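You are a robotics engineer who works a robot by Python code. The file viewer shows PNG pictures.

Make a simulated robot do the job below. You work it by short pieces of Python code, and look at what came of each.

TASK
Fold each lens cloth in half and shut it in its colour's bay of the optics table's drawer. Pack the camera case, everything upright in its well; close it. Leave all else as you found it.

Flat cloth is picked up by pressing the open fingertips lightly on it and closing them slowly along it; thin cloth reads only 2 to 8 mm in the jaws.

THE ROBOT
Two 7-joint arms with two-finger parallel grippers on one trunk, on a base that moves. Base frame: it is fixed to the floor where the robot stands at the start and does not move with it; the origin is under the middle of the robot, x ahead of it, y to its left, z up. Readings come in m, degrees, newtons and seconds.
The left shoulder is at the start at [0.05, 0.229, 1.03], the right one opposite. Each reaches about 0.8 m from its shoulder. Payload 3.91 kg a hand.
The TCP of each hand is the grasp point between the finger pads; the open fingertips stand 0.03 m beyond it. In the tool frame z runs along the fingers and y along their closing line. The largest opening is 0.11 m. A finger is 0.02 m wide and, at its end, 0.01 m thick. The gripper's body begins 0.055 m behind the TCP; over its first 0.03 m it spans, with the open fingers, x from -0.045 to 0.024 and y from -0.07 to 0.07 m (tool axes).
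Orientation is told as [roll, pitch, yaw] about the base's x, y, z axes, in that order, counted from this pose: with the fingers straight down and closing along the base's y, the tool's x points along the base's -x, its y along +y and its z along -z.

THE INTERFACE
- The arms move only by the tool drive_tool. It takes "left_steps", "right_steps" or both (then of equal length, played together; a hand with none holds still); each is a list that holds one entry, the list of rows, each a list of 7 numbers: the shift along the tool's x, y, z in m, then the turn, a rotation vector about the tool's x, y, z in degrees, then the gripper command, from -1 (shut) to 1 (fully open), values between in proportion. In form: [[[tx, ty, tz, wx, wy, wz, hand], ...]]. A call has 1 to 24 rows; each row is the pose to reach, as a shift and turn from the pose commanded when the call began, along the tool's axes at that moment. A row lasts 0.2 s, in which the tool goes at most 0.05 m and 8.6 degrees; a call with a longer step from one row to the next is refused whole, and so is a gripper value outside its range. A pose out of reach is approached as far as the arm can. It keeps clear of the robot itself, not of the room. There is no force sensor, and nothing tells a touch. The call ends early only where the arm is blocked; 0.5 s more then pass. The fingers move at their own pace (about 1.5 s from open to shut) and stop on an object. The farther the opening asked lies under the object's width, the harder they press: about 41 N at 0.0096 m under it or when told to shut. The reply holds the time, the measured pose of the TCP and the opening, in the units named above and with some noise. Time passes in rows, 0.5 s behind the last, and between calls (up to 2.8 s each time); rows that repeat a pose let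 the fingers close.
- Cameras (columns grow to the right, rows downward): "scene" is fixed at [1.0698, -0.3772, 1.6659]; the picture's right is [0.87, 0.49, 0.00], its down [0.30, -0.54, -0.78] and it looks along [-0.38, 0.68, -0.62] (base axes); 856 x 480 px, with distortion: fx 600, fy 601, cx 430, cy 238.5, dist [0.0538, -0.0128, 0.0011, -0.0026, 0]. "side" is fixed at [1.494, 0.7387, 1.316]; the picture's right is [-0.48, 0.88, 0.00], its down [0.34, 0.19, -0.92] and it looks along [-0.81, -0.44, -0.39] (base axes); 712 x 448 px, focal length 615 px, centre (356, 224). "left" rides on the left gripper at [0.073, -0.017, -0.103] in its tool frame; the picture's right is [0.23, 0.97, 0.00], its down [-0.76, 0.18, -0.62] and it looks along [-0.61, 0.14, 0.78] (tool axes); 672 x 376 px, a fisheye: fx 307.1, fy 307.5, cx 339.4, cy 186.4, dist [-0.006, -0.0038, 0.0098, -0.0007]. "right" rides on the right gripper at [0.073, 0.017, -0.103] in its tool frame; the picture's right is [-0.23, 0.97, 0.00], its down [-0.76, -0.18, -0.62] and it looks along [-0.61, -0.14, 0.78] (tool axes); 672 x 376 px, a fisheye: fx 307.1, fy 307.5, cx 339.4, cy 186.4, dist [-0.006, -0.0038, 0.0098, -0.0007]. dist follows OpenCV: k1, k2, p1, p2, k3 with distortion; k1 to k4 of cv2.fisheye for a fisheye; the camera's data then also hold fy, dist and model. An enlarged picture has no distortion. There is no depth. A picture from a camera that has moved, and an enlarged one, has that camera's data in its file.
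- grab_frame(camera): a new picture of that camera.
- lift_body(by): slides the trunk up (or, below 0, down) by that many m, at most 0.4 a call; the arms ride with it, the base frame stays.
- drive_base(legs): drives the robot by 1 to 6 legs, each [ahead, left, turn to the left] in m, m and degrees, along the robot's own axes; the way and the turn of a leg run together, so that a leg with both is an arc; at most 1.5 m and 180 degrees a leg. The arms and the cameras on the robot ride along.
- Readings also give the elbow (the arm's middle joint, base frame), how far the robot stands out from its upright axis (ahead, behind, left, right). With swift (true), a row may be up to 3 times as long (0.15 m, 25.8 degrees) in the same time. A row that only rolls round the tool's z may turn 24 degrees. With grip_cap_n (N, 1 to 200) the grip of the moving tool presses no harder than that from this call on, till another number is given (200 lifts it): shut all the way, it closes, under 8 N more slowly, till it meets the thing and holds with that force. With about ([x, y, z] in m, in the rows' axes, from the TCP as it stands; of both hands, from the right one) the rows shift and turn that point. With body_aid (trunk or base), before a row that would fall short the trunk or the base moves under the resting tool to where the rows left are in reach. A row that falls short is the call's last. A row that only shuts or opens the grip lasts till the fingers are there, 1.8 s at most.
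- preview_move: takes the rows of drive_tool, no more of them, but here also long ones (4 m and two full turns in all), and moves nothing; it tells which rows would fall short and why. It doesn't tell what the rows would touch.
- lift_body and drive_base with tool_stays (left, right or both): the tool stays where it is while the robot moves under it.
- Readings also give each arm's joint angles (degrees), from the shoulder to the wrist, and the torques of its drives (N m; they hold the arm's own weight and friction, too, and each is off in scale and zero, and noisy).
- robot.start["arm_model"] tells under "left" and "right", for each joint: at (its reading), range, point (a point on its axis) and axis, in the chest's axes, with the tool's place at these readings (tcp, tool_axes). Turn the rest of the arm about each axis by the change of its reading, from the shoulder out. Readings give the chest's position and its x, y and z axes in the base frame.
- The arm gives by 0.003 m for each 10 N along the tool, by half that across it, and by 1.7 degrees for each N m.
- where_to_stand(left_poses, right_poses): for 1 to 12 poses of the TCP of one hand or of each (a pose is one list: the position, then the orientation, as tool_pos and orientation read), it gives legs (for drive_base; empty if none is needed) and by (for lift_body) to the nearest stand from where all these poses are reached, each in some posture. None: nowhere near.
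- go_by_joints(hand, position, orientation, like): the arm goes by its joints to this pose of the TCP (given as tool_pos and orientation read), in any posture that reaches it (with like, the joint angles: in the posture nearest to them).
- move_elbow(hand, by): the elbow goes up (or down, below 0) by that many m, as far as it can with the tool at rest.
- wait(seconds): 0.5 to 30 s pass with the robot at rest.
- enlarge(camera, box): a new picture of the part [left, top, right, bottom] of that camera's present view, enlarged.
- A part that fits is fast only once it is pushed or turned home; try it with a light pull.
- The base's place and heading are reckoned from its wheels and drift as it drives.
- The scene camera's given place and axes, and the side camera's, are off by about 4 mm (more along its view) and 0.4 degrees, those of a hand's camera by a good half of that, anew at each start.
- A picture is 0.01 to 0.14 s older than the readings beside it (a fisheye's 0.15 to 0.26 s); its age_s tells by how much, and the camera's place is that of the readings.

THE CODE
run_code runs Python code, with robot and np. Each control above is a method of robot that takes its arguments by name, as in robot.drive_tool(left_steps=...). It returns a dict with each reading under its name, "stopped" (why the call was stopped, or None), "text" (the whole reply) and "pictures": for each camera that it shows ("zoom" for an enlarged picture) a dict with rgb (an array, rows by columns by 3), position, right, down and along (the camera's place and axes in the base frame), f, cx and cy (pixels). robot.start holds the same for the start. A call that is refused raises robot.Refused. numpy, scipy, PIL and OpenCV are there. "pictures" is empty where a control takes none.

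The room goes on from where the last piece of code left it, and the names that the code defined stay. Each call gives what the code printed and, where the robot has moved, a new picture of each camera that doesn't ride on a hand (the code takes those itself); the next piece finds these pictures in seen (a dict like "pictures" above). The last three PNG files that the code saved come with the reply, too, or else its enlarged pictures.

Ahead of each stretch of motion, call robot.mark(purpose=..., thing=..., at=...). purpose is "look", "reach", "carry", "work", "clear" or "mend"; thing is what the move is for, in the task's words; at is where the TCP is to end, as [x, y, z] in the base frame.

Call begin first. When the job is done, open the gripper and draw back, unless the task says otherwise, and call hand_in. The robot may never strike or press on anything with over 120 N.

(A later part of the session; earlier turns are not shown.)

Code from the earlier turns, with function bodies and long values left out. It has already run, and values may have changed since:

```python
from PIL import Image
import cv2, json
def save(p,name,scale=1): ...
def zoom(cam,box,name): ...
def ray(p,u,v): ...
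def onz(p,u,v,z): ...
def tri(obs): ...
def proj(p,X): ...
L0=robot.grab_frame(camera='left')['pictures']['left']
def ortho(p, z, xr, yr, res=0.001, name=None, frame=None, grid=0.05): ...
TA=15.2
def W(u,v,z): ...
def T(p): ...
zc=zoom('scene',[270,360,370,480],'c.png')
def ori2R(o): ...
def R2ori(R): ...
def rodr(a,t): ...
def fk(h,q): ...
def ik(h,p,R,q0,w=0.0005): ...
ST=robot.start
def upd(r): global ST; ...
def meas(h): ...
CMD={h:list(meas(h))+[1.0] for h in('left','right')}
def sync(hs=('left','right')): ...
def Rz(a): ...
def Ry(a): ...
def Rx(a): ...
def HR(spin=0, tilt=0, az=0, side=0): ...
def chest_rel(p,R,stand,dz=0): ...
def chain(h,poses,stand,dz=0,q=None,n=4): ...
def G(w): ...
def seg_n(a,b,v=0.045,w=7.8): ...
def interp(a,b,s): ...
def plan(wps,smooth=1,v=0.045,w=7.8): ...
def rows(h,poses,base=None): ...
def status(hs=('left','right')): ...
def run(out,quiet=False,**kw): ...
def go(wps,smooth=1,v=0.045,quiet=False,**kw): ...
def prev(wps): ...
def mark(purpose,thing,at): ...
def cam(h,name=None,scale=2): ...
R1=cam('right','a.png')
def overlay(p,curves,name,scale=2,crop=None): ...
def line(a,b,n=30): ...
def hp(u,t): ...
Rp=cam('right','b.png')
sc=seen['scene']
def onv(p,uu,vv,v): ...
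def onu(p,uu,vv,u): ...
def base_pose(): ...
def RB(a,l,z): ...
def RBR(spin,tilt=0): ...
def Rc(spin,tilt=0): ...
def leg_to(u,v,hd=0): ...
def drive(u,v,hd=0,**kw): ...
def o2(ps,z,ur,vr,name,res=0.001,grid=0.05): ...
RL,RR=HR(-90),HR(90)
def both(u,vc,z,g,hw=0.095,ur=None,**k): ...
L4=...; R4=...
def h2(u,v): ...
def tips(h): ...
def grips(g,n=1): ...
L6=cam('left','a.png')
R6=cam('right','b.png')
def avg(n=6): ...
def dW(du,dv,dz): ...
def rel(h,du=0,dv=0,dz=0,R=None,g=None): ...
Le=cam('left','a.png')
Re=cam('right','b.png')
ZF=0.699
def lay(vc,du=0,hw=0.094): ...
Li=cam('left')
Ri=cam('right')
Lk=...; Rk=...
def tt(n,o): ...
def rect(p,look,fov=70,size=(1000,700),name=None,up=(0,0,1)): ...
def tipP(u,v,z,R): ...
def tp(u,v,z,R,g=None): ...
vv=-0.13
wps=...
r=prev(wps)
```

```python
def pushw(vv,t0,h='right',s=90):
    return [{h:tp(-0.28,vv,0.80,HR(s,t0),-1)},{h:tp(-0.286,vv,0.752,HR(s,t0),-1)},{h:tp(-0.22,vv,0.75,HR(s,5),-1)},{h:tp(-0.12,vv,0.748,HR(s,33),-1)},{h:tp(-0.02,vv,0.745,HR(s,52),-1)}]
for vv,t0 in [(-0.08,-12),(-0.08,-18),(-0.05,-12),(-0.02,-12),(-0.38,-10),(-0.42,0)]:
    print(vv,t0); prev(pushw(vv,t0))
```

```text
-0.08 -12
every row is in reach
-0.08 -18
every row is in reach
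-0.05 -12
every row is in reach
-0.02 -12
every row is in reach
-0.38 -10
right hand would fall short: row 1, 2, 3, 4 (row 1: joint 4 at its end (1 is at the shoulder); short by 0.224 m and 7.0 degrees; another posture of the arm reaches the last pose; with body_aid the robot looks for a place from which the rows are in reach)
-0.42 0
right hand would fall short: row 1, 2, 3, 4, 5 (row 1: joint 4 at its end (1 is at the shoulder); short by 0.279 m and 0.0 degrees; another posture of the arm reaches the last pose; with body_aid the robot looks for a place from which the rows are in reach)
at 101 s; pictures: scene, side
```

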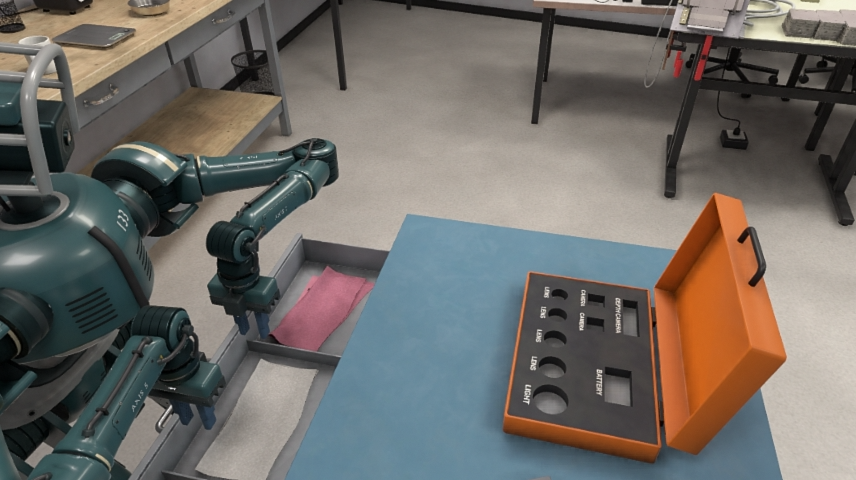

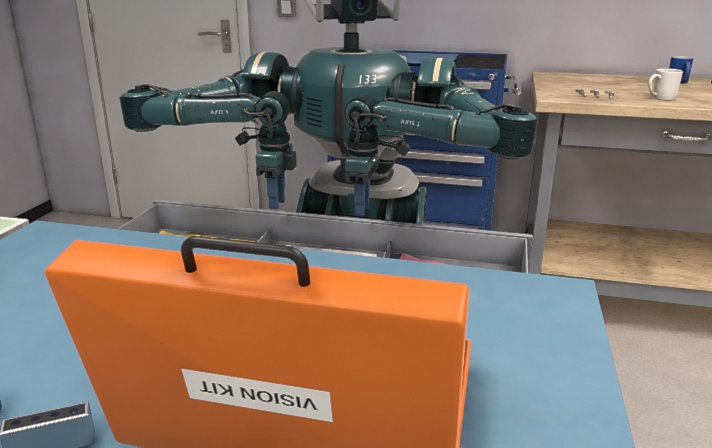

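```python
vv=-0.045
w1=[{'right':tp(-0.278,vv,0.805,HR(90,-12),-1),'left':(W(-0.15,0.20,0.90),RL,G(0.03)),'n':4},{'right':tp(-0.284,vv,0.753,HR(90,-10),-1),'left':(W(-0.13,0.24,0.92),RL,G(0.03)),'n':2}]
w2=[{'right':tp(-0.26,vv,0.752,HR(90,-4),-1),'v':0.014},{'right':tp(-0.22,vv,0.75,HR(90,6),-1),'v':0.024},{'right':tp(-0.12,vv,0.747,HR(90,35),-1),'v':0.028},{'right':tp(-0.03,vv,0.743,HR(90,57),-1),'v':0.028},{'right':tp(-0.001,vv,0.742,HR(90,58),-1),'v':0.008}]
r=prev(w1+w2)
if 'every row is in reach' in r['text']:
    mark('reach','drawer',w1[-1]['right'][0]); go(w1)
    mark('work','drawer',w2[-1]['right'][0]); go(w2)
    print(ST['right_joint torques'])
    Rl=cam('right','a.png'); Ll=cam('left','b.png')
```

```text
every row is in reach
t 102.8 rows 6 chest [0.1384, -0.0224, 1.0248]
  left T [-0.1302  0.2423  0.921 ] err mm [-0.2  2.3  1. ] ang 0.4 w 0.0301 q [96, 61, -78, 129, 103, -102, -20]
  right T [-0.28   -0.0465  0.7847] err mm [-1.2 -1.5  2.2] ang 0.4 w 0.0 q [80, 25, -96, 141, 85, -86, 26]
t 106.1 rows 15 chest [0.1371, -0.0224, 1.0238]
  right T [-0.0302 -0.0456  0.7596] err mm [-3.8 -0.6  1.7] ang 0.5 w 0.0 q [87, 21, -122, 124, 14, -91, 31]
[12.98, 0.62, 6.04, -1.65, -1.63, -0.44, -0.09]
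at 106 s; pictures: scene, side, a.png, b.png
```

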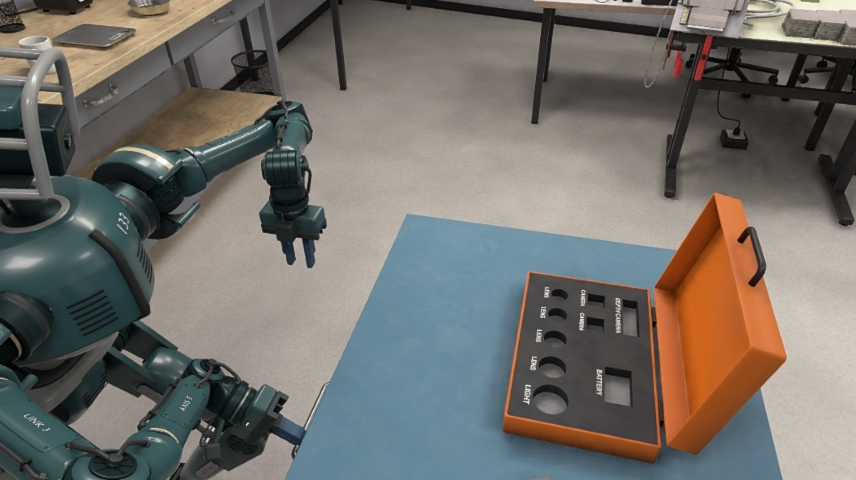

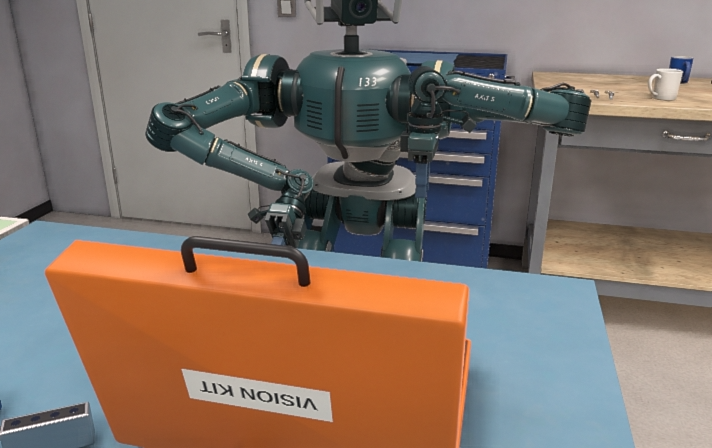

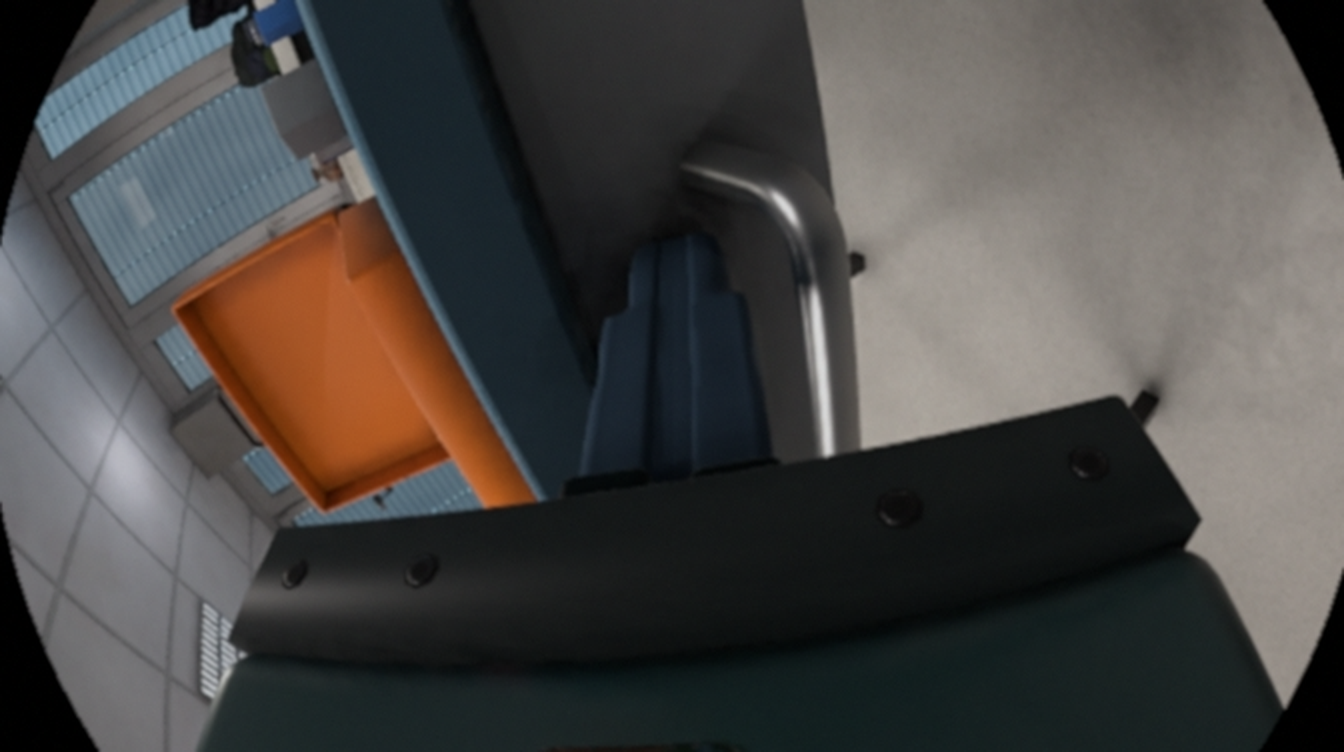

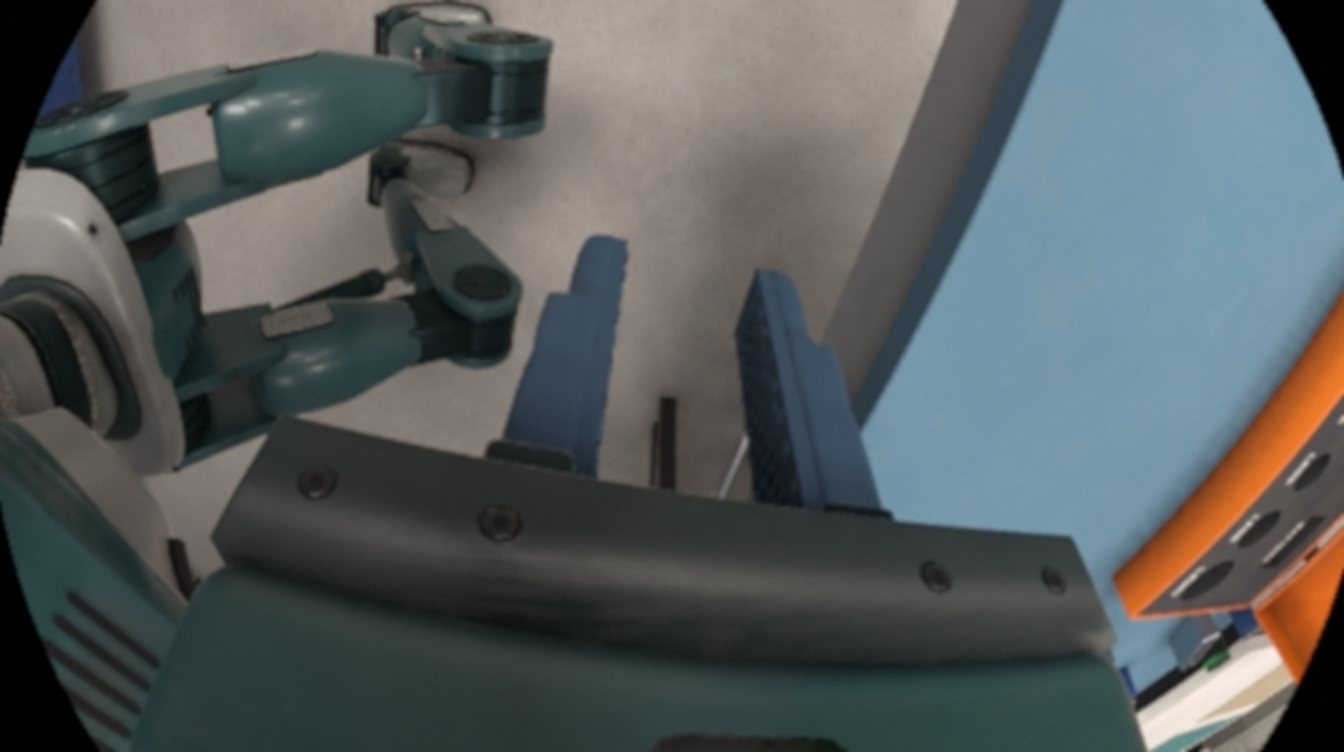

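```python
zc2=zoom('scene',[270,360,370,480],'a.png')
Image.fromarray(np.hstack([zc['rgb'][:,250:550],zc2['rgb'][:,250:550]])).save('a.png')
ZA=zoom('scene',[505,265,675,360],'b.png')
ZB=zoom('scene',[495,345,675,450],'c.png')
```

```text
at 106 s; pictures: a.png, b.png, c.png
```

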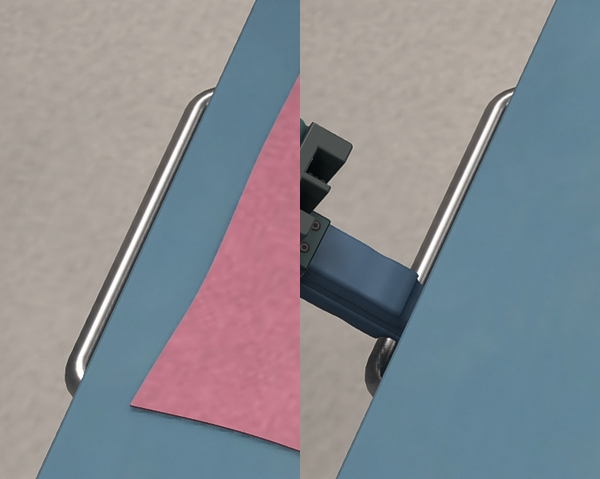

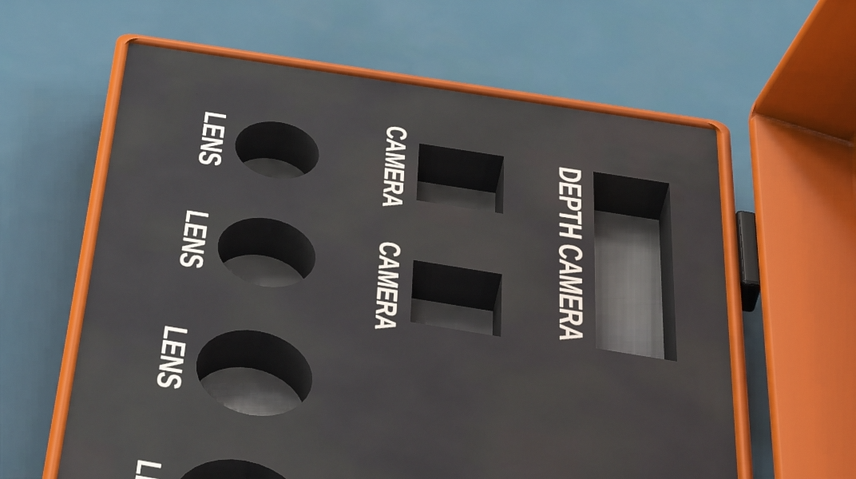

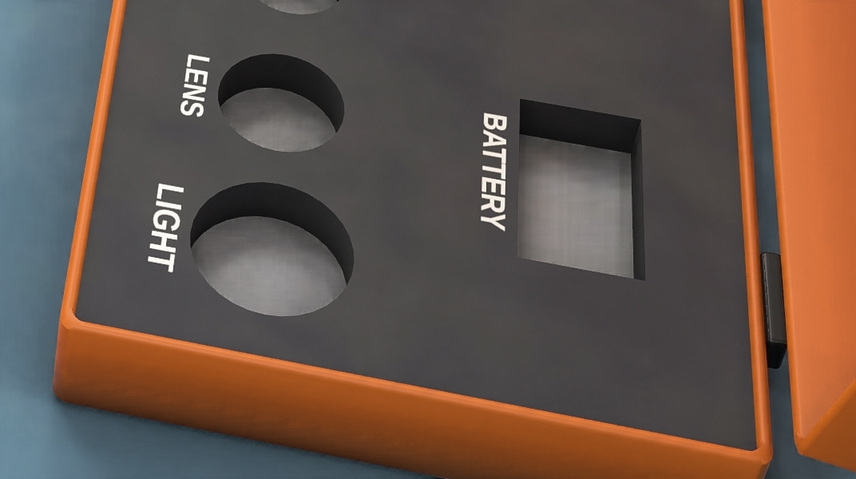

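```python
# foam height from hand pictures
x,e=tri([(L6,*h2(1290,288)),(R6,*h2(1,1))][:1]+[(ZB,641,120)]);print('batt corner',T(x),e)
x,e=tri([(L6,*h2(984,412)),(R6,*h2(388,428)),(ZB,74,318)]);print('case corner',T(x),e)
ZFOAM=0.842
def circ(p,pts,z):
    P=np.array([T(onz(p,u,v,z))[:2] for u,v in pts]);A=np.c_[2*P,np.ones(len(P))];s=np.linalg.lstsq(A,(P**2).sum(1),rcond=None)[0]
    r=np.sqrt(s[2]+s[0]**2+s[1]**2);return s[:2],2*r,np.abs(np.linalg.norm(P-s[:2],axis=1)-r).max()
for n,p,pts in [('L1',ZA,[(235,146),(272,121.5),(319,153),(282,177.5)]),('L2',ZA,[(218,249),(260,218),(315,257),(273,287.5)]),('L3',ZA,[(196,368),(247,330),(312,378),(262,416)]),('L4',ZB,[(218,98),(273,54),(344,108),(290,152)]),('light',ZB,[(190,241),(263,182.5),(354,258),(282,316)])]:
    print(n,circ(p,pts,ZFOAM))
for n,p,pts in [('C1',ZA,[(418.5,144),(504,156),(503,213),(416,201)]),('C2',ZA,[(414,260.5),(502,274),(501,336),(411,322)]),('D',ZA,[(594,172),(669.5,183),(677,361),(596,348)]),('B',ZB,[(520,99),(641,120),(645,280),(518,257)])]:
    P=np.array([T(onz(p,u,v,ZFOAM)) for u,v in pts]);print(n,P.mean(0),[round(float(np.linalg.norm(P[i]-P[(i+1)%4])),4) for i in range(4)],P[:,:2].round(4).tolist())
# depth of wells
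a=T(onz(ZB,641,120,ZFOAM));print('batt floor',onv(ZB,632,153,a[1]),a)
a=T(onz(ZA,669.5,183,ZFOAM));print('depth floor',onv(ZA,659,218,a[1]),a)
a=T(onz(ZA,504,156,ZFOAM));print('cam floor',onv(ZA,495,194,a[1]),a)
print('case corners',[T(onz(p,u,v,0.845)) for p,u,v in [(ZA,120,36),(ZA,728,123),(ZB,62,320),(ZB,768,458)]])
# hips
sdn=seen['side'];zh=zoom('side',[280,140,460,270],'a.png')
o,hd=base_pose()
for n,uv in [('L hip disc',(90,103)),('ring front L',(135,265)),('ring front R',(183,440)),('knee L',(548,85))]: 
    print(n,[ (Rz(-hd)@(onz(Ll,*h2(*uv),z)-o)).round(3) for z in (0.745,0.68,0.62,0.35)])
```

```text
batt corner [0.5147 0.1607 0.8438] [0.003, 0.003]
case corner [0.3189 0.0231 0.8459] [0.0023, 0.0036, 0.0032]
L1 (array([0.3831, 0.3278]), np.float64(0.03202211809029334), np.float64(0.00021466808456108502))
L2 (array([0.3835, 0.2702]), np.float64(0.036224813052083), np.float64(6.35673623799321e-05))
L3 (array([0.3838, 0.2083]), np.float64(0.04137397630519307), np.float64(1.4587570197729244e-05))
L4 (array([0.3842, 0.1421]), np.float64(0.04721558153266549), np.float64(2.3765534157303703e-05))
light (array([0.3866, 0.0742]), np.float64(0.058208429020670124), np.float64(9.691648840647049e-05))
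C1 [0.4533 0.3284 0.842 ] [0.0327, 0.0322, 0.0326, 0.0325] [[0.4368, 0.344], [0.4695, 0.3451], [0.4697, 0.3129], [0.4371, 0.3116]]
C2 [0.4539 0.2635 0.842 ] [0.0322, 0.0321, 0.0323, 0.0322] [[0.4377, 0.2792], [0.4699, 0.2799], [0.4701, 0.2478], [0.4379, 0.247]]
D [0.5179 0.2975 0.842 ] [0.0283, 0.0945, 0.0285, 0.0943] [[0.5035, 0.3443], [0.5318, 0.3451], [0.5323, 0.2506], [0.5038, 0.2501]]
B [0.4947 0.1287 0.842 ] [0.0445, 0.074, 0.0441, 0.0741] [[0.4722, 0.1654], [0.5167, 0.166], [0.517, 0.092], [0.4729, 0.0913]]
batt floor [0.5173 0.166  0.8227] [0.5167 0.166  0.842 ]
depth floor [0.5318 0.3451 0.823 ] [0.5318 0.3451 0.842 ]
cam floor [0.4696 0.3451 0.8213] [0.4695 0.3451 0.842 ]
case corners [array([0.3159, 0.3763, 0.845 ]), array([0.5543, 0.382 , 0.845 ]), array([0.3178, 0.0234, 0.845 ]), array([0.5553, 0.026 , 0.845 ])]
L hip disc [array([-0.03 ,  0.205,  0.745]), array([-0.111,  0.184,  0.68 ]), array([-0.185,  0.164,  0.62 ]), array([-0.521,  0.075,  0.35 ])]
ring front L [array([-0.014,  0.09 ,  0.745]), array([-0.091,  0.042,  0.68 ]), array([-0.163, -0.003,  0.62 ]), array([-0.483, -0.204,  0.35 ])]
ring front R [array([-0.026, -0.083,  0.745]), array([-0.106, -0.172,  0.68 ]), array([-0.18 , -0.254,  0.62 ]), array([-0.512, -0.622,  0.35 ])]
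knee L [array([0.272, 0.231, 0.745]), array([0.261, 0.215, 0.68 ]), array([0.252, 0.201, 0.62 ]), array([0.208, 0.137, 0.35 ])]
at 106 s; pictures: a.png
```

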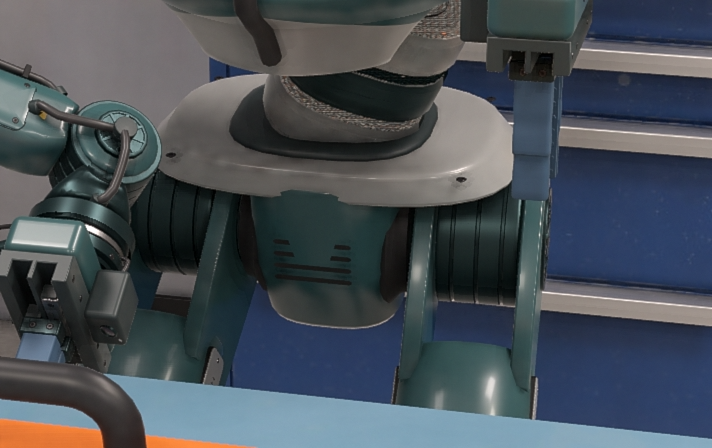

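```python
WELL=dict(L1=(0.3831,0.3278,0.032),L2=(0.3835,0.2702,0.0362),L3=(0.3838,0.2083,0.0414),L4=(0.3842,0.1421,0.0472),LI=(0.3866,0.0742,0.0582),
 C1=(0.4533,0.3284,0.0324,0.0324),C2=(0.4539,0.2635,0.0322,0.0322),D=(0.5179,0.2975,0.0284,0.0944),B=(0.4947,0.1287,0.0443,0.074))
CAMT={}
for h,p in(('left',Ll),('right',Rl)):
    t,R=meas(h); CAMT[h]=dict(pos=R.T@(p['position']-t),**{k:R.T@p[k] for k in('right','down','along')}); print(h,CAMT[h])
def vcam(h,t,R):
    q={k:v for k,v in Ll.items() if k!='rgb'}; q['position']=t+R@CAMT[h]['pos']
    for k in('right','down','along'): q[k]=R@CAMT[h][k]
    return q
def HA(az,tilt): return HR(az,tilt,az)
stand=(-0.085,0.04,30)
for az,tl,pos in [(-10,45,(0.14,0.30,0.97)),(-20,45,(0.13,0.36,0.97)),(-25,40,(0.14,0.38,0.99)),(-30,45,(0.15,0.40,0.97))]:
    R=HA(az,tl);t=W(*pos);q=vcam('left',t,R)
    print(az,tl,pos,'cam',T(q['position']).round(2),proj(q,[W(w[0],w[1],0.85) for w in WELL.values()]).round(0).astype(int).tolist())
    chain('left',[(t,R)],stand)
def gp(u,v,ztop,az,tl,d=0.016): return tipP(u,v,ztop-d,HA(az,tl)),HA(az,tl)
q0=np.array([85,25,-80,95,80,-95,60.])
for n,a in dict(batt=(0.359,-0.106,0.853,25,0),Bw=(0.495,0.129,0.875,0,0),green=(0.69,-0.123,0.853,0,20),white=(0.667,-0.468,0.86,-28,35),light=(0.576,-0.494,0.843,-35,20),yel=(0.24,-0.532,0.86,-40,0),blue1=(0.664,-0.045,0.85,0,15),
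   L1=(0.383,0.328,0.88,55,20),C1=(0.453,0.328,0.875,90,15),C1b=(0.453,0.328,0.875,0,15),D=(0.518,0.2975,0.87,90,20),LI=(0.387,0.074,0.866,35,20),L4=(0.384,0.142,0.88,40,35)).items():
    p,R=gp(*a);x,B_=chest_rel(p,R,stand);q,e=ik('right',x,B_,q0);q,e=ik('right',x,B_,q);print(n,q.round(0),'%.4f'%e,fk('right',q)[2][3].round(2))
```

```text
left {'pos': array([ 0.0743, -0.0183, -0.1033]), 'right': array([ 0.2254,  0.9742, -0.0019]), 'down': array([-0.7636,  0.1754, -0.6214]), 'along': array([-0.6051,  0.1416,  0.7835])}
right {'pos': array([ 0.0738,  0.0159, -0.103 ]), 'right': array([-0.227 ,  0.9739,  0.0013]), 'down': array([-0.7616, -0.1767, -0.6236]), 'along': array([-0.6071, -0.1425,  0.7818])}
-10 45 (0.14, 0.3, 0.97) cam [0.01 0.3  0.99] [[378, 119], [334, 112], [287, 106], [241, 102], [199, 99], [374, 135], [331, 129], [352, 143], [254, 126]]
left [0.14 0.3  0.97] [ 70.  48. -42. 142.  81. -92.  44.] err 0.0339 elbow [ 0.26  0.45 -0.06]
-20 45 (0.13, 0.36, 0.97) cam [0.01 0.39 0.99] [[366, 120], [324, 117], [282, 114], [242, 112], [208, 112], [371, 137], [330, 133], [356, 146], [264, 134]]
left [0.13 0.36 0.97] [ 82.  78. -60. 142.  96. -62.  16.] err 0.0067 elbow [ 0.13  0.53 -0.  ]
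-25 40 (0.14, 0.38, 0.99) cam [0.02 0.42 1.02] [[364, 122], [323, 122], [283, 121], [246, 122], [214, 124], [373, 142], [333, 141], [361, 155], [270, 147]]
left [0.14 0.38 0.99] [ 94.  76. -69. 135. 104. -67.   7.] err 0.0000 elbow [0.14 0.52 0.01]
-30 45 (0.15, 0.4, 0.97) cam [0.03 0.45 0.99] [[366, 117], [325, 117], [287, 117], [251, 117], [221, 119], [379, 135], [339, 133], [370, 147], [280, 139]]
left [0.15 0.4  0.97] [ 89.  80. -72. 131. 107. -58.  -8.] err 0.0000 elbow [0.12 0.53 0.  ]
batt [ 85.  88. -79. 131.  94. -95.  48.] 0.0000 [ 0.08 -0.54  0.  ]
Bw [  87.   36.  -77.   78.   85. -101.   72.] 0.0000 [ 0.31 -0.39 -0.01]
green [ 85.  59. -78.  63.  74. -79.  33.] 0.0000 [ 0.22 -0.49 -0.01]
white [ 82.  88. -82.  57.  72. -59.  32.] 0.0000 [ 0.08 -0.54 -0.  ]
light [ 84.  96. -84.  62.  80. -73.  32.] 0.0000 [ 0.04 -0.54  0.  ]
yel [  96.  144.  -83.   97.   87. -101.   22.] 0.0000 [-0.19 -0.43 -0.02]
blue1 [ 86.  51. -79.  63.  74. -84.  41.] 0.0000 [ 0.26 -0.46 -0.01]
L1 [ 88.  14. -80.  83.  74. -85.  43.] 0.0000 [ 0.36 -0.29 -0.01]
C1 [ 88.  10. -76.  56.  84. -86. -15.] 0.0000 [ 0.36 -0.26 -0.01]
C1b [ 91.   1. -83.  52.  72. -94.  80.] 0.0000 [ 0.36 -0.21  0.01]
D [ 86.  15. -73.  50.  86. -82. -27.] 0.0000 [ 0.35 -0.29 -0.01]
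LI [ 83.  59. -76. 128.  74. -89.  63.] 0.0000 [ 0.23 -0.48 -0.02]
L4 [ 81.  51. -77. 131.  57. -85.  69.] 0.0000 [ 0.26 -0.46 -0.03]
at 106 s; pictures: none, as the robot has not moved
```

```python
o,hd=base_pose()
def onbx(p,u,v,x):
    a,d=ray(p,u,v);a=Rz(-hd)@(a-o);d=Rz(-hd)@d;return a+d*(x-a[0])/d[0]
for x in(0.08,0.04,0.0): print(onbx(zh,290,74,x),onbx(zh,262,64,x))
P=np.array([T(onz(Li,*h2(u,v),0.8525)) for u,v in [(1169,96),(1263,99),(1254,174),(1163,177)]]);print(P,P.mean(0))
for i in range(4): d=P[(i+1)%4]-P[i];print(np.linalg.norm(d).round(4),np.degrees(np.arctan2(d[1],d[0])).round(1))
```

```text
[0.08   0.0214 0.863 ] [0.08   0.0006 0.869 ]
[0.04   0.0116 0.8503] [ 0.04   -0.0099  0.8565]
[0.     0.0017 0.8376] [ 0.     -0.0203  0.844 ]
[[ 0.3182 -0.1068  0.8525]
 [ 0.3812 -0.0778  0.8525]
 [ 0.4013 -0.1132  0.8525]
 [ 0.3369 -0.1417  0.8525]] [ 0.3594 -0.1099  0.8525]
0.0693 24.7
0.0407 -60.4
0.0704 -156.1
0.0396 118.2
at 106 s; pictures: none, as the robot has not moved
```

```python
stand=(-0.09,0.04,30)
def via_stand(p,R,stand):
    o,hd=base_pose(); Q=Rz(hd-(TA+stand[2])); return o+Q@(p-W(stand[0],stand[1],0)),Q@R
pr,Rr=via_stand(W(0.345,-0.118,0.99),HA(24,12),stand)
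pl,Rl_=via_stand(W(0.14,0.38,0.99),HA(-25,40),stand)
p0,R0_=CMD['right'][:2]
wps=[{'right':(p0-0.06*R0_[:,2],None,-1)},
     {'right':(W(-0.12,-0.16,0.88),HR(60,30),G(0.03)),'left':((pl+CMD['left'][0])/2,interp(CMD['left'],[pl,Rl_,0],0.5)[1],G(0.06))},
     {'right':(pr,Rr,G(0.07)),'left':(pl,Rl_,G(0.09))}]
r=prev(wps)
if 'every row is in reach' in r['text']:
    mark('clear','drawer',pr); go(wps)
    mark('reach','battery',W(0.359,-0.11,0.865))
    drive(*stand); status(); print(ST['stands out'])
    Lm=cam('left','a.png');Rm=cam('right','b.png')
```

```text
right hand would fall short: row 2, 3 (row 2: joint 4 at its end (1 is at the shoulder); short by 0.082 m and 21.0 degrees; another posture of the arm reaches the last pose; with body_aid the robot looks for a place from which the rows are in reach)
at 106 s; pictures: scene, side
```

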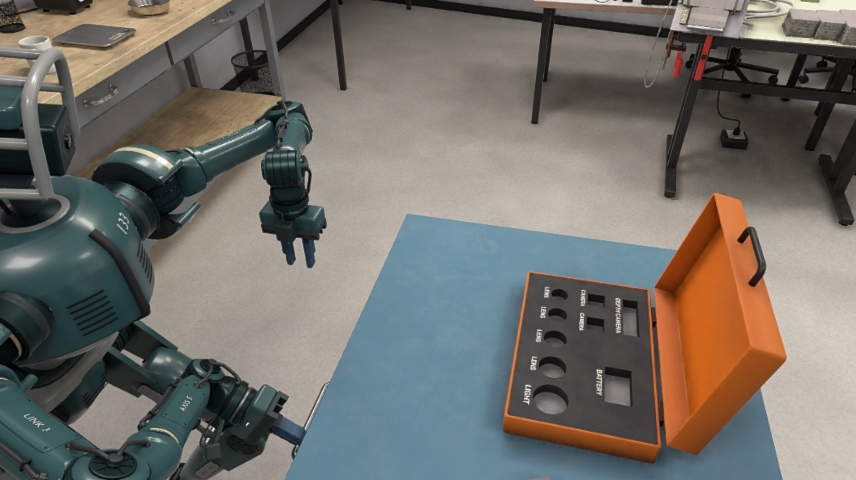

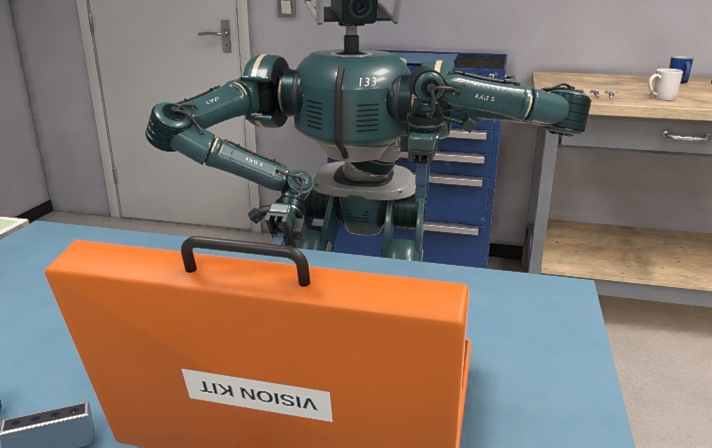

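```python
pr,Rr=via_stand(W(0.36,-0.112,0.99),HA(24,8),stand)
wps=[{'right':(p0-0.05*R0_[:,2],None,-1)},
     {'right':(W(-0.07,-0.08,0.86),HR(75,28),G(0.02))},
     {'right':(W(-0.09,-0.20,0.94),HR(40,10),G(0.05)),'left':((pl+CMD['left'][0])/2,interp(CMD['left'],[pl,Rl_,0],0.5)[1],G(0.06))},
     {'right':(pr,Rr,G(0.07)),'left':(pl,Rl_,G(0.09))}]
r=prev(wps)
if 'every row is in reach' in r['text']:
    mark('clear','drawer',pr); go(wps)
    mark('reach','battery',W(0.359,-0.11,0.865))
    drive(*stand); status(); print(ST['stands out'])
    Lm=cam('left','a.png');Rm=cam('right','b.png')
```

```text
every row is in reach
t 110.4 rows 19 chest [0.1386, -0.0211, 1.0244]
  left T [-0.0969  0.1988  0.9895] err mm [-0.7  1.7 -0.5] ang 0.2 w 0.0902 q [93, 74, -67, 134, 104, -68, 8]
  right T [-0.151 -0.34   0.992] err mm [-1.2 -0.8  2. ] ang 0.3 w 0.0701 q [111, 85, -78, 126, 106, -110, 50]
drive stopped in leg 1: the robot was blocked; the commanded pose is now the measured one t 118.7 base T [-0.1967  0.0153  0.    ] hd 20.9 chest [0.3969, 0.0465, 1.0244]
  left T [0.0836 0.3158 0.9914] err mm [0. 0. 0.] ang 0.0 w 0.0902 q [93, 74, -67, 134, 104, -68, 8]
  right T [ 0.2234 -0.2062  0.9913] err mm [0. 0. 0.] ang 0.0 w 0.0701 q [111, 85, -78, 126, 106, -110, 50]
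[0.43, 0.295, 0.587, 0.599]
at 119 s; pictures: scene, side, a.png, b.png
```

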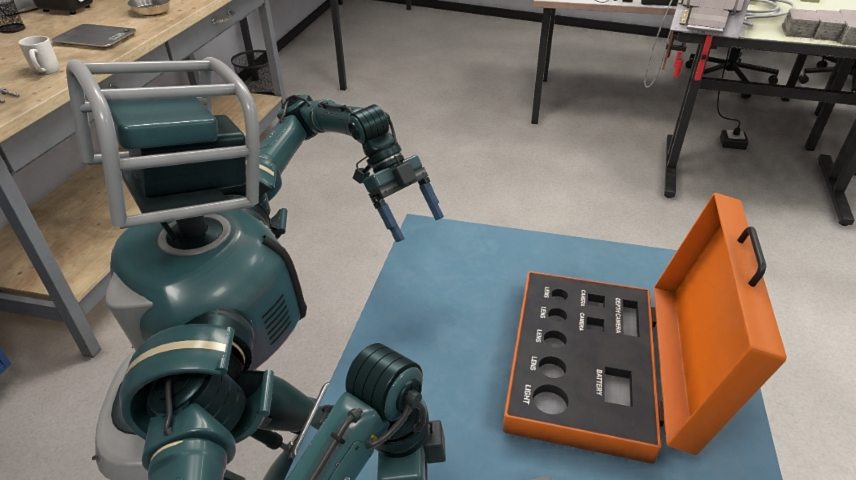

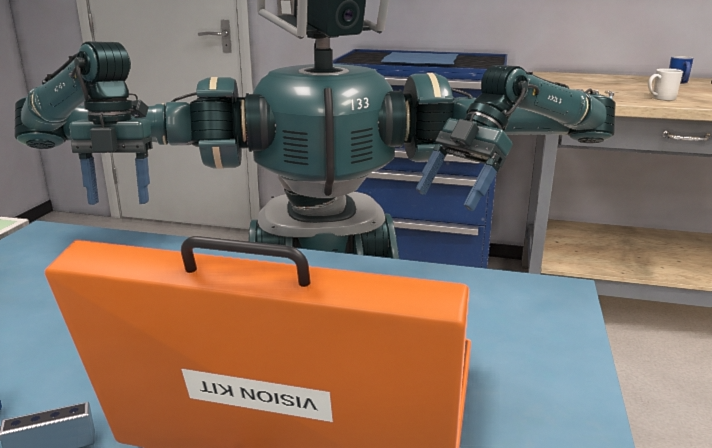

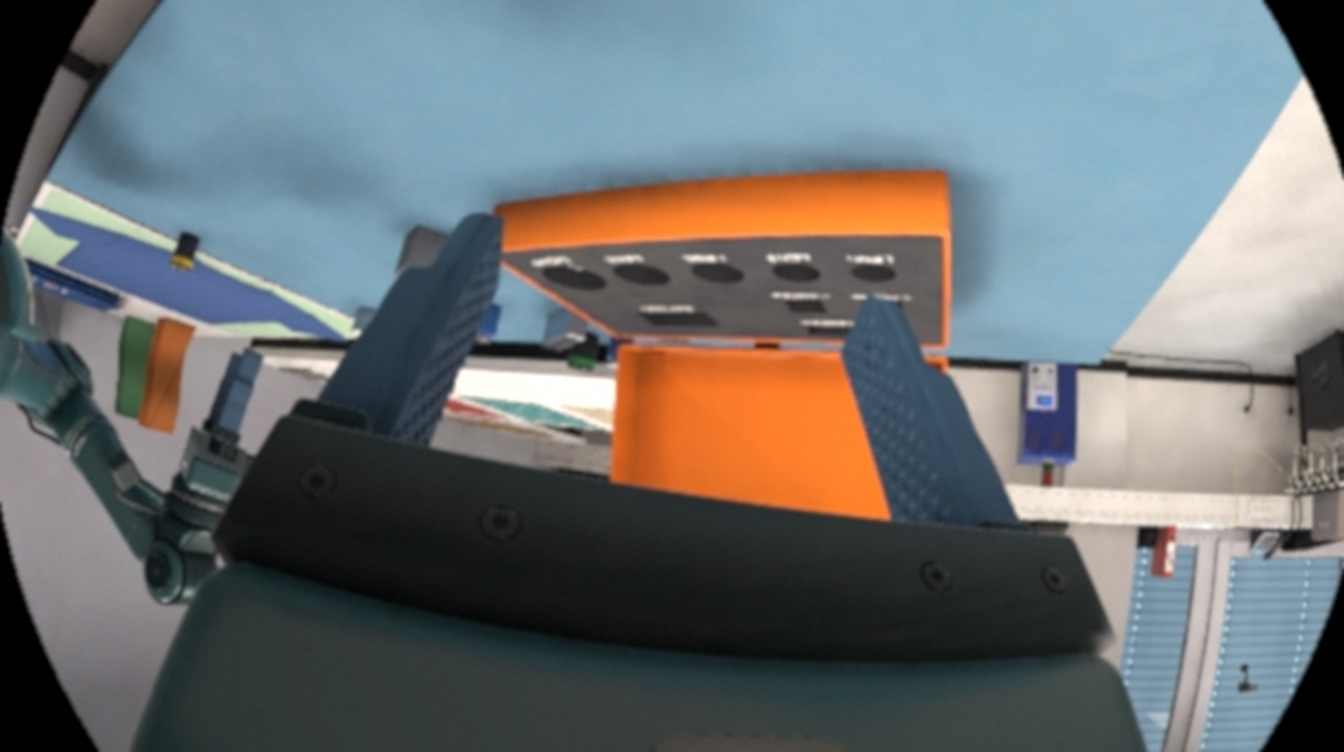

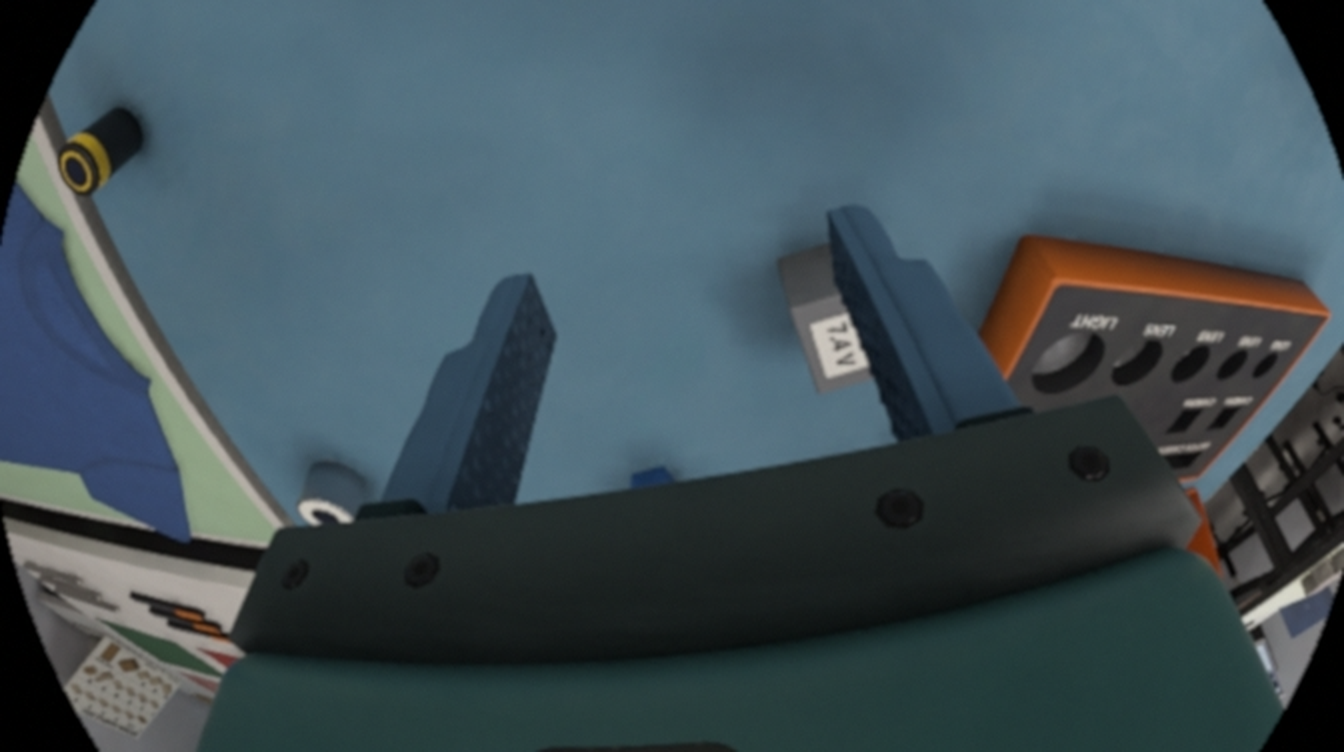

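```python
print(ST['text'])
ZA2=zoom('scene',[505,265,675,360],'c.png')
g=lambda p:cv2.cvtColor(p['rgb'],cv2.COLOR_RGB2GRAY).astype(np.float32)
print('case shift px',cv2.phaseCorrelate(g(ZA),g(ZA2)))
z=zoom('scene',[200,330,380,480],'a.png')
z=zoom('side',[220,140,430,280],'b.png')
def pose6(p,R): return [float(x) for x in list(p)+list(R2ori(R))]
for a in [(0.69,-0.123,0.853,0,20),(0.667,-0.468,0.86,-20,25),(0.518,0.2975,0.87,90,0),(0.69,-0.123,0.853,0,40)]:
    r=robot.where_to_stand(right_poses=[pose6(*gp(*a))]); print(a,r['text'])
```

```text
time_s: 118.7
left_tool_pos: [0.5894, 0.4102, 0.9914]
left_orientation: [0.1, -39.9, -18.8]
left_grip_width: 0.0902
left_joint angles: [92.9, 74.4, -66.8, 133.6, 103.8, -68.3, 7.8]
left_joint torques: [7.29, -0.95, 4.6, -2.8, -0.05, 0.65, 0.0]
left_elbow: [0.2111, 0.5584, 1.0389]
right_tool_pos: [0.8611, -0.0569, 0.9913]
right_orientation: [0.2, -7.8, 30.3]
right_grip_width: 0.0701
right_joint angles: [111.3, 85.4, -77.8, 126.4, 106.2, -110.0, 49.5]
right_joint torques: [5.27, -3.69, 4.85, -2.07, -0.05, 0.11, -0.02]
right_elbow: [0.7847, -0.3367, 1.0472]
trunk travel left (down, up): [-0.245, 0.258]
robot x, y, heading: [0.3977, 0.0467, 36.1]
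stands out: [0.43, 0.295, 0.587, 0.599]
chest position: [0.3969, 0.0465, 1.0244]
chest axes: [[0.8091, 0.5877, 0.0001], [-0.5877, 0.8091, 0.0], [-0.0001, -0.0001, 1.0]]
stopped in leg 1: the robot was blocked; the commanded pose is now the measured one
case shift px ((0.0048074115264284956, -8.713603256182978e-05), 0.9981057696872287)
(0.69, -0.123, 0.853, 0, 20) legs: [[1.125, -0.225, 0.0]]
by: 0.0
(0.667, -0.468, 0.86, -20, 25) legs: None
by: None
(0.518, 0.2975, 0.87, 90, 0) legs: [[0.075, 0.225, 0.0], [0.0, 0.0, 60.0]]
by: 0.0
(0.69, -0.123, 0.853, 0, 40) legs: [[-0.075, -0.15, 0.0], [0.0, 0.0, 30.0]]
by: 0.0
at 119 s; pictures: scene, side, c.png, a.png, b.png
```

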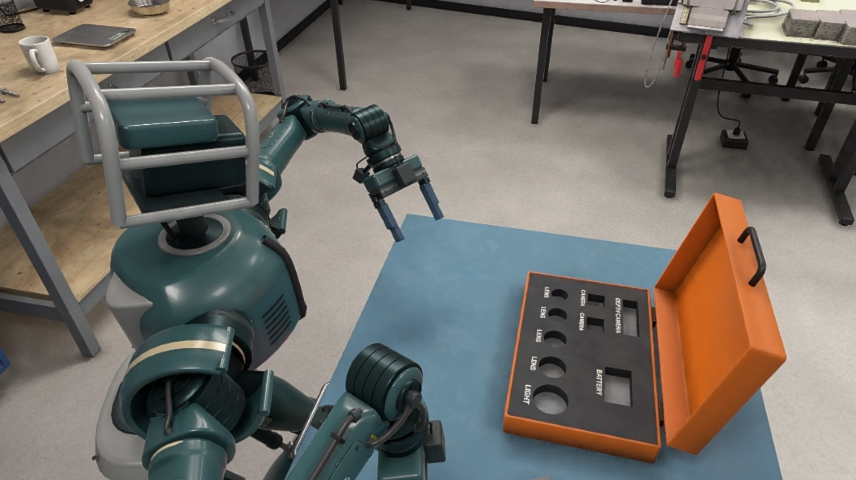

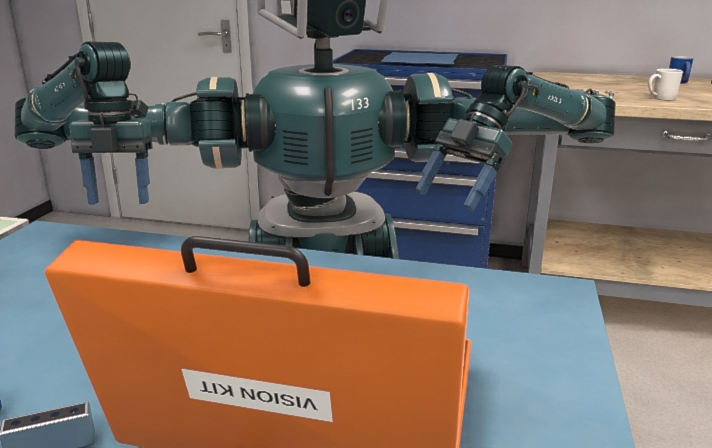

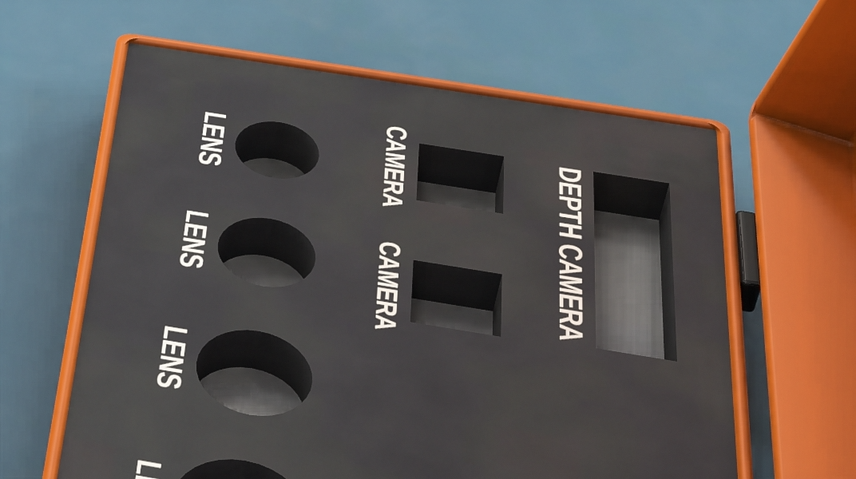

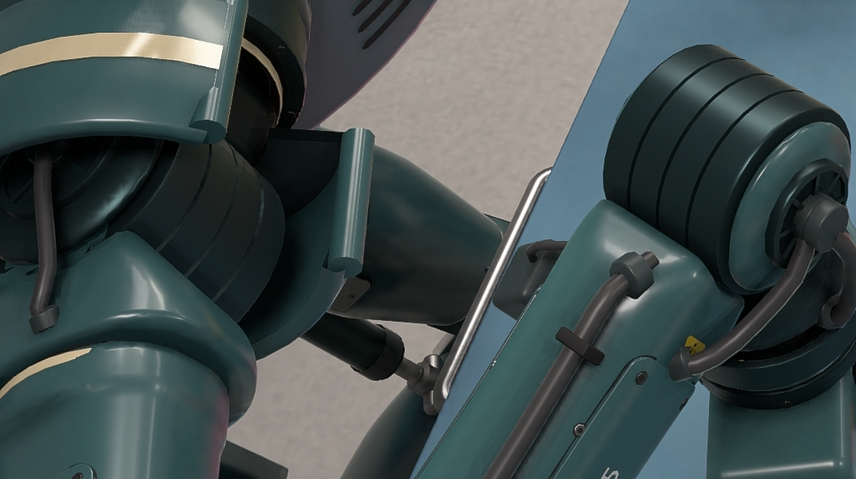

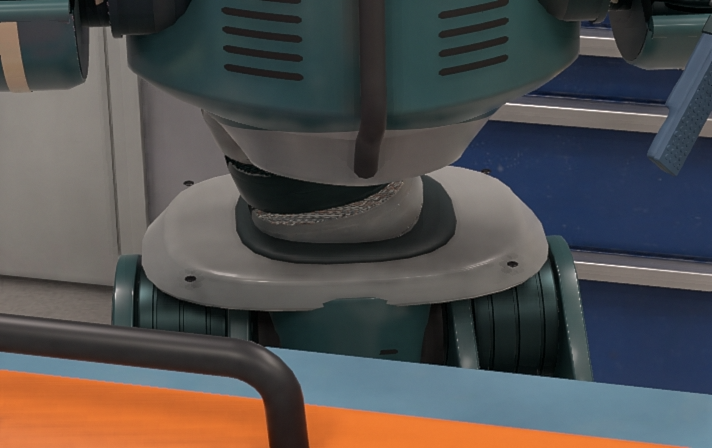

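```python
z1=zoom('left',[235,140,325,195],'a.png')
z2=zoom('left',[60,90,200,190],'b.png')
z3=zoom('right',[100,200,260,290],'c.png')
for z in (z1,z2,z3): print(z['rgb'].shape,{k:v for k,v in z.items() if k!='rgb'})
```

```text
(672, 672, 3) {'position': array([0.4686, 0.4334, 1.0226]), 'right': array([ 0.1471,  0.9784, -0.145 ]), 'down': array([0.2321, 0.1083, 0.9667]), 'along': array([ 0.9615, -0.1759, -0.2111]), 'f': 2167.3, 'cx': 773.5, 'cy': 476.3, 'age_s': 0.243}
(672, 672, 3) {'position': array([0.4686, 0.4334, 1.0226]), 'right': array([ 0.1471,  0.9784, -0.145 ]), 'down': array([0.2321, 0.1083, 0.9667]), 'along': array([ 0.9615, -0.1759, -0.2111]), 'f': 770.1, 'cx': 1048.3, 'cy': 510.1, 'age_s': 0.243}
(672, 672, 3) {'position': array([ 0.7787, -0.0876,  1.0811]), 'right': array([-0.2966,  0.9544,  0.0334]), 'down': array([0.6673, 0.1821, 0.7222]), 'along': array([ 0.6832,  0.2365, -0.6909]), 'f': 858.1, 'cx': 899.1, 'cy': 122.1, 'age_s': 0.231}
at 119 s; pictures: a.png, b.png, c.png
```

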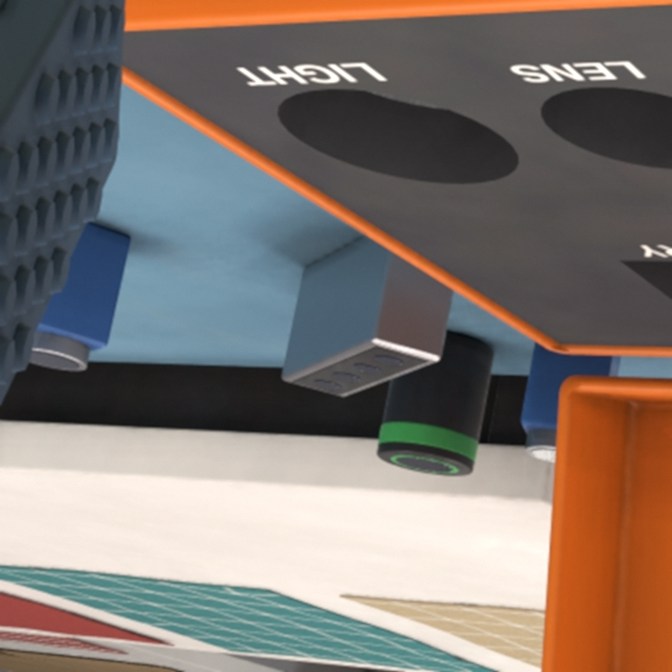

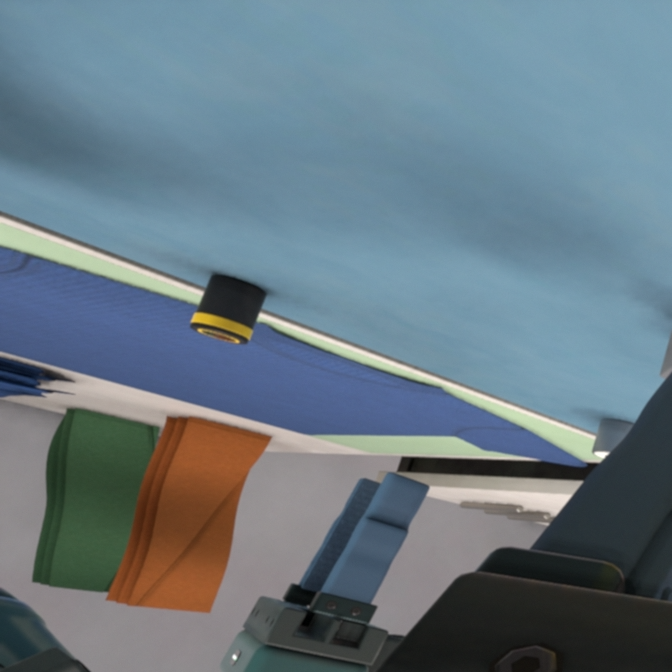

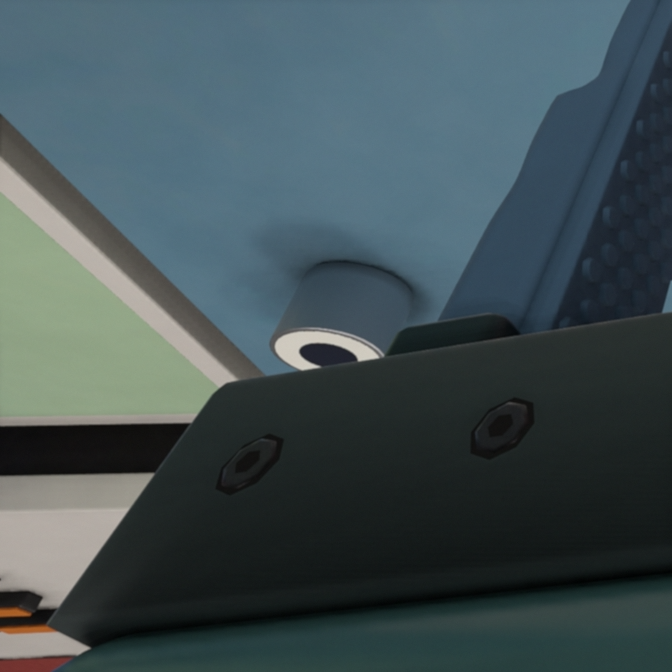

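```python
import time,re,ast
def wts(poses,h='right'):
    r=robot.where_to_stand(**{h+'_poses':[pose6(*x) for x in poses]})
    if r['legs'] is None: return None
    o,hd=base_pose();o=o.copy()
    for a,l,t in r['legs']: o=o+Rz(hd)@np.array([a,l,0]);hd+=t
    return T(o)[:2].round(3).tolist(),round(hd-TA,1),r['by']
t0=time.time();res=set()
for v in(-0.4,-0.25,-0.1,0.05,0.25):
    for u in(0.50,0.54,0.57,0.60):
        x=wts([gp(u,v,0.853,0,0),gp(0.1,v,0.853,0,0)]);print(u,v,x)
    if time.time()-t0>100: break
print(time.time()-t0)
```

```text
0.5 -0.4 ([-0.24, -0.082], 50.9, 0.0)
0.54 -0.4 None
0.57 -0.4 None
0.6 -0.4 None
0.5 -0.25 ([-0.213, -0.152], 50.9, -0.2)
0.54 -0.25 ([-0.213, -0.152], 80.9, -0.2)
0.57 -0.25 None
0.6 -0.25 None
0.5 -0.1 ([-0.213, -0.152], 50.9, -0.1)
0.54 -0.1 ([-0.197, 0.015], 80.9, -0.2)
0.57 -0.1 None
0.6 -0.1 None
0.5 0.05 ([-0.197, 0.015], 80.9, -0.2)
0.54 0.05 ([-0.197, 0.015], 80.9, -0.2)
0.57 0.05 ([0.317, 0.773], -9.1, 0.0)
0.6 0.05 ([0.317, 0.773], -9.1, 0.0)
0.5 0.25 ([-0.207, 0.252], 35.9, -0.1)
0.54 0.25 ([0.317, 0.773], 20.9, -0.1)
0.57 0.25 ([0.317, 0.773], 20.9, -0.1)
0.6 0.25 ([0.317, 0.773], 20.9, -0.1)
9.436450242996216
at 119 s; pictures: scene, side
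```

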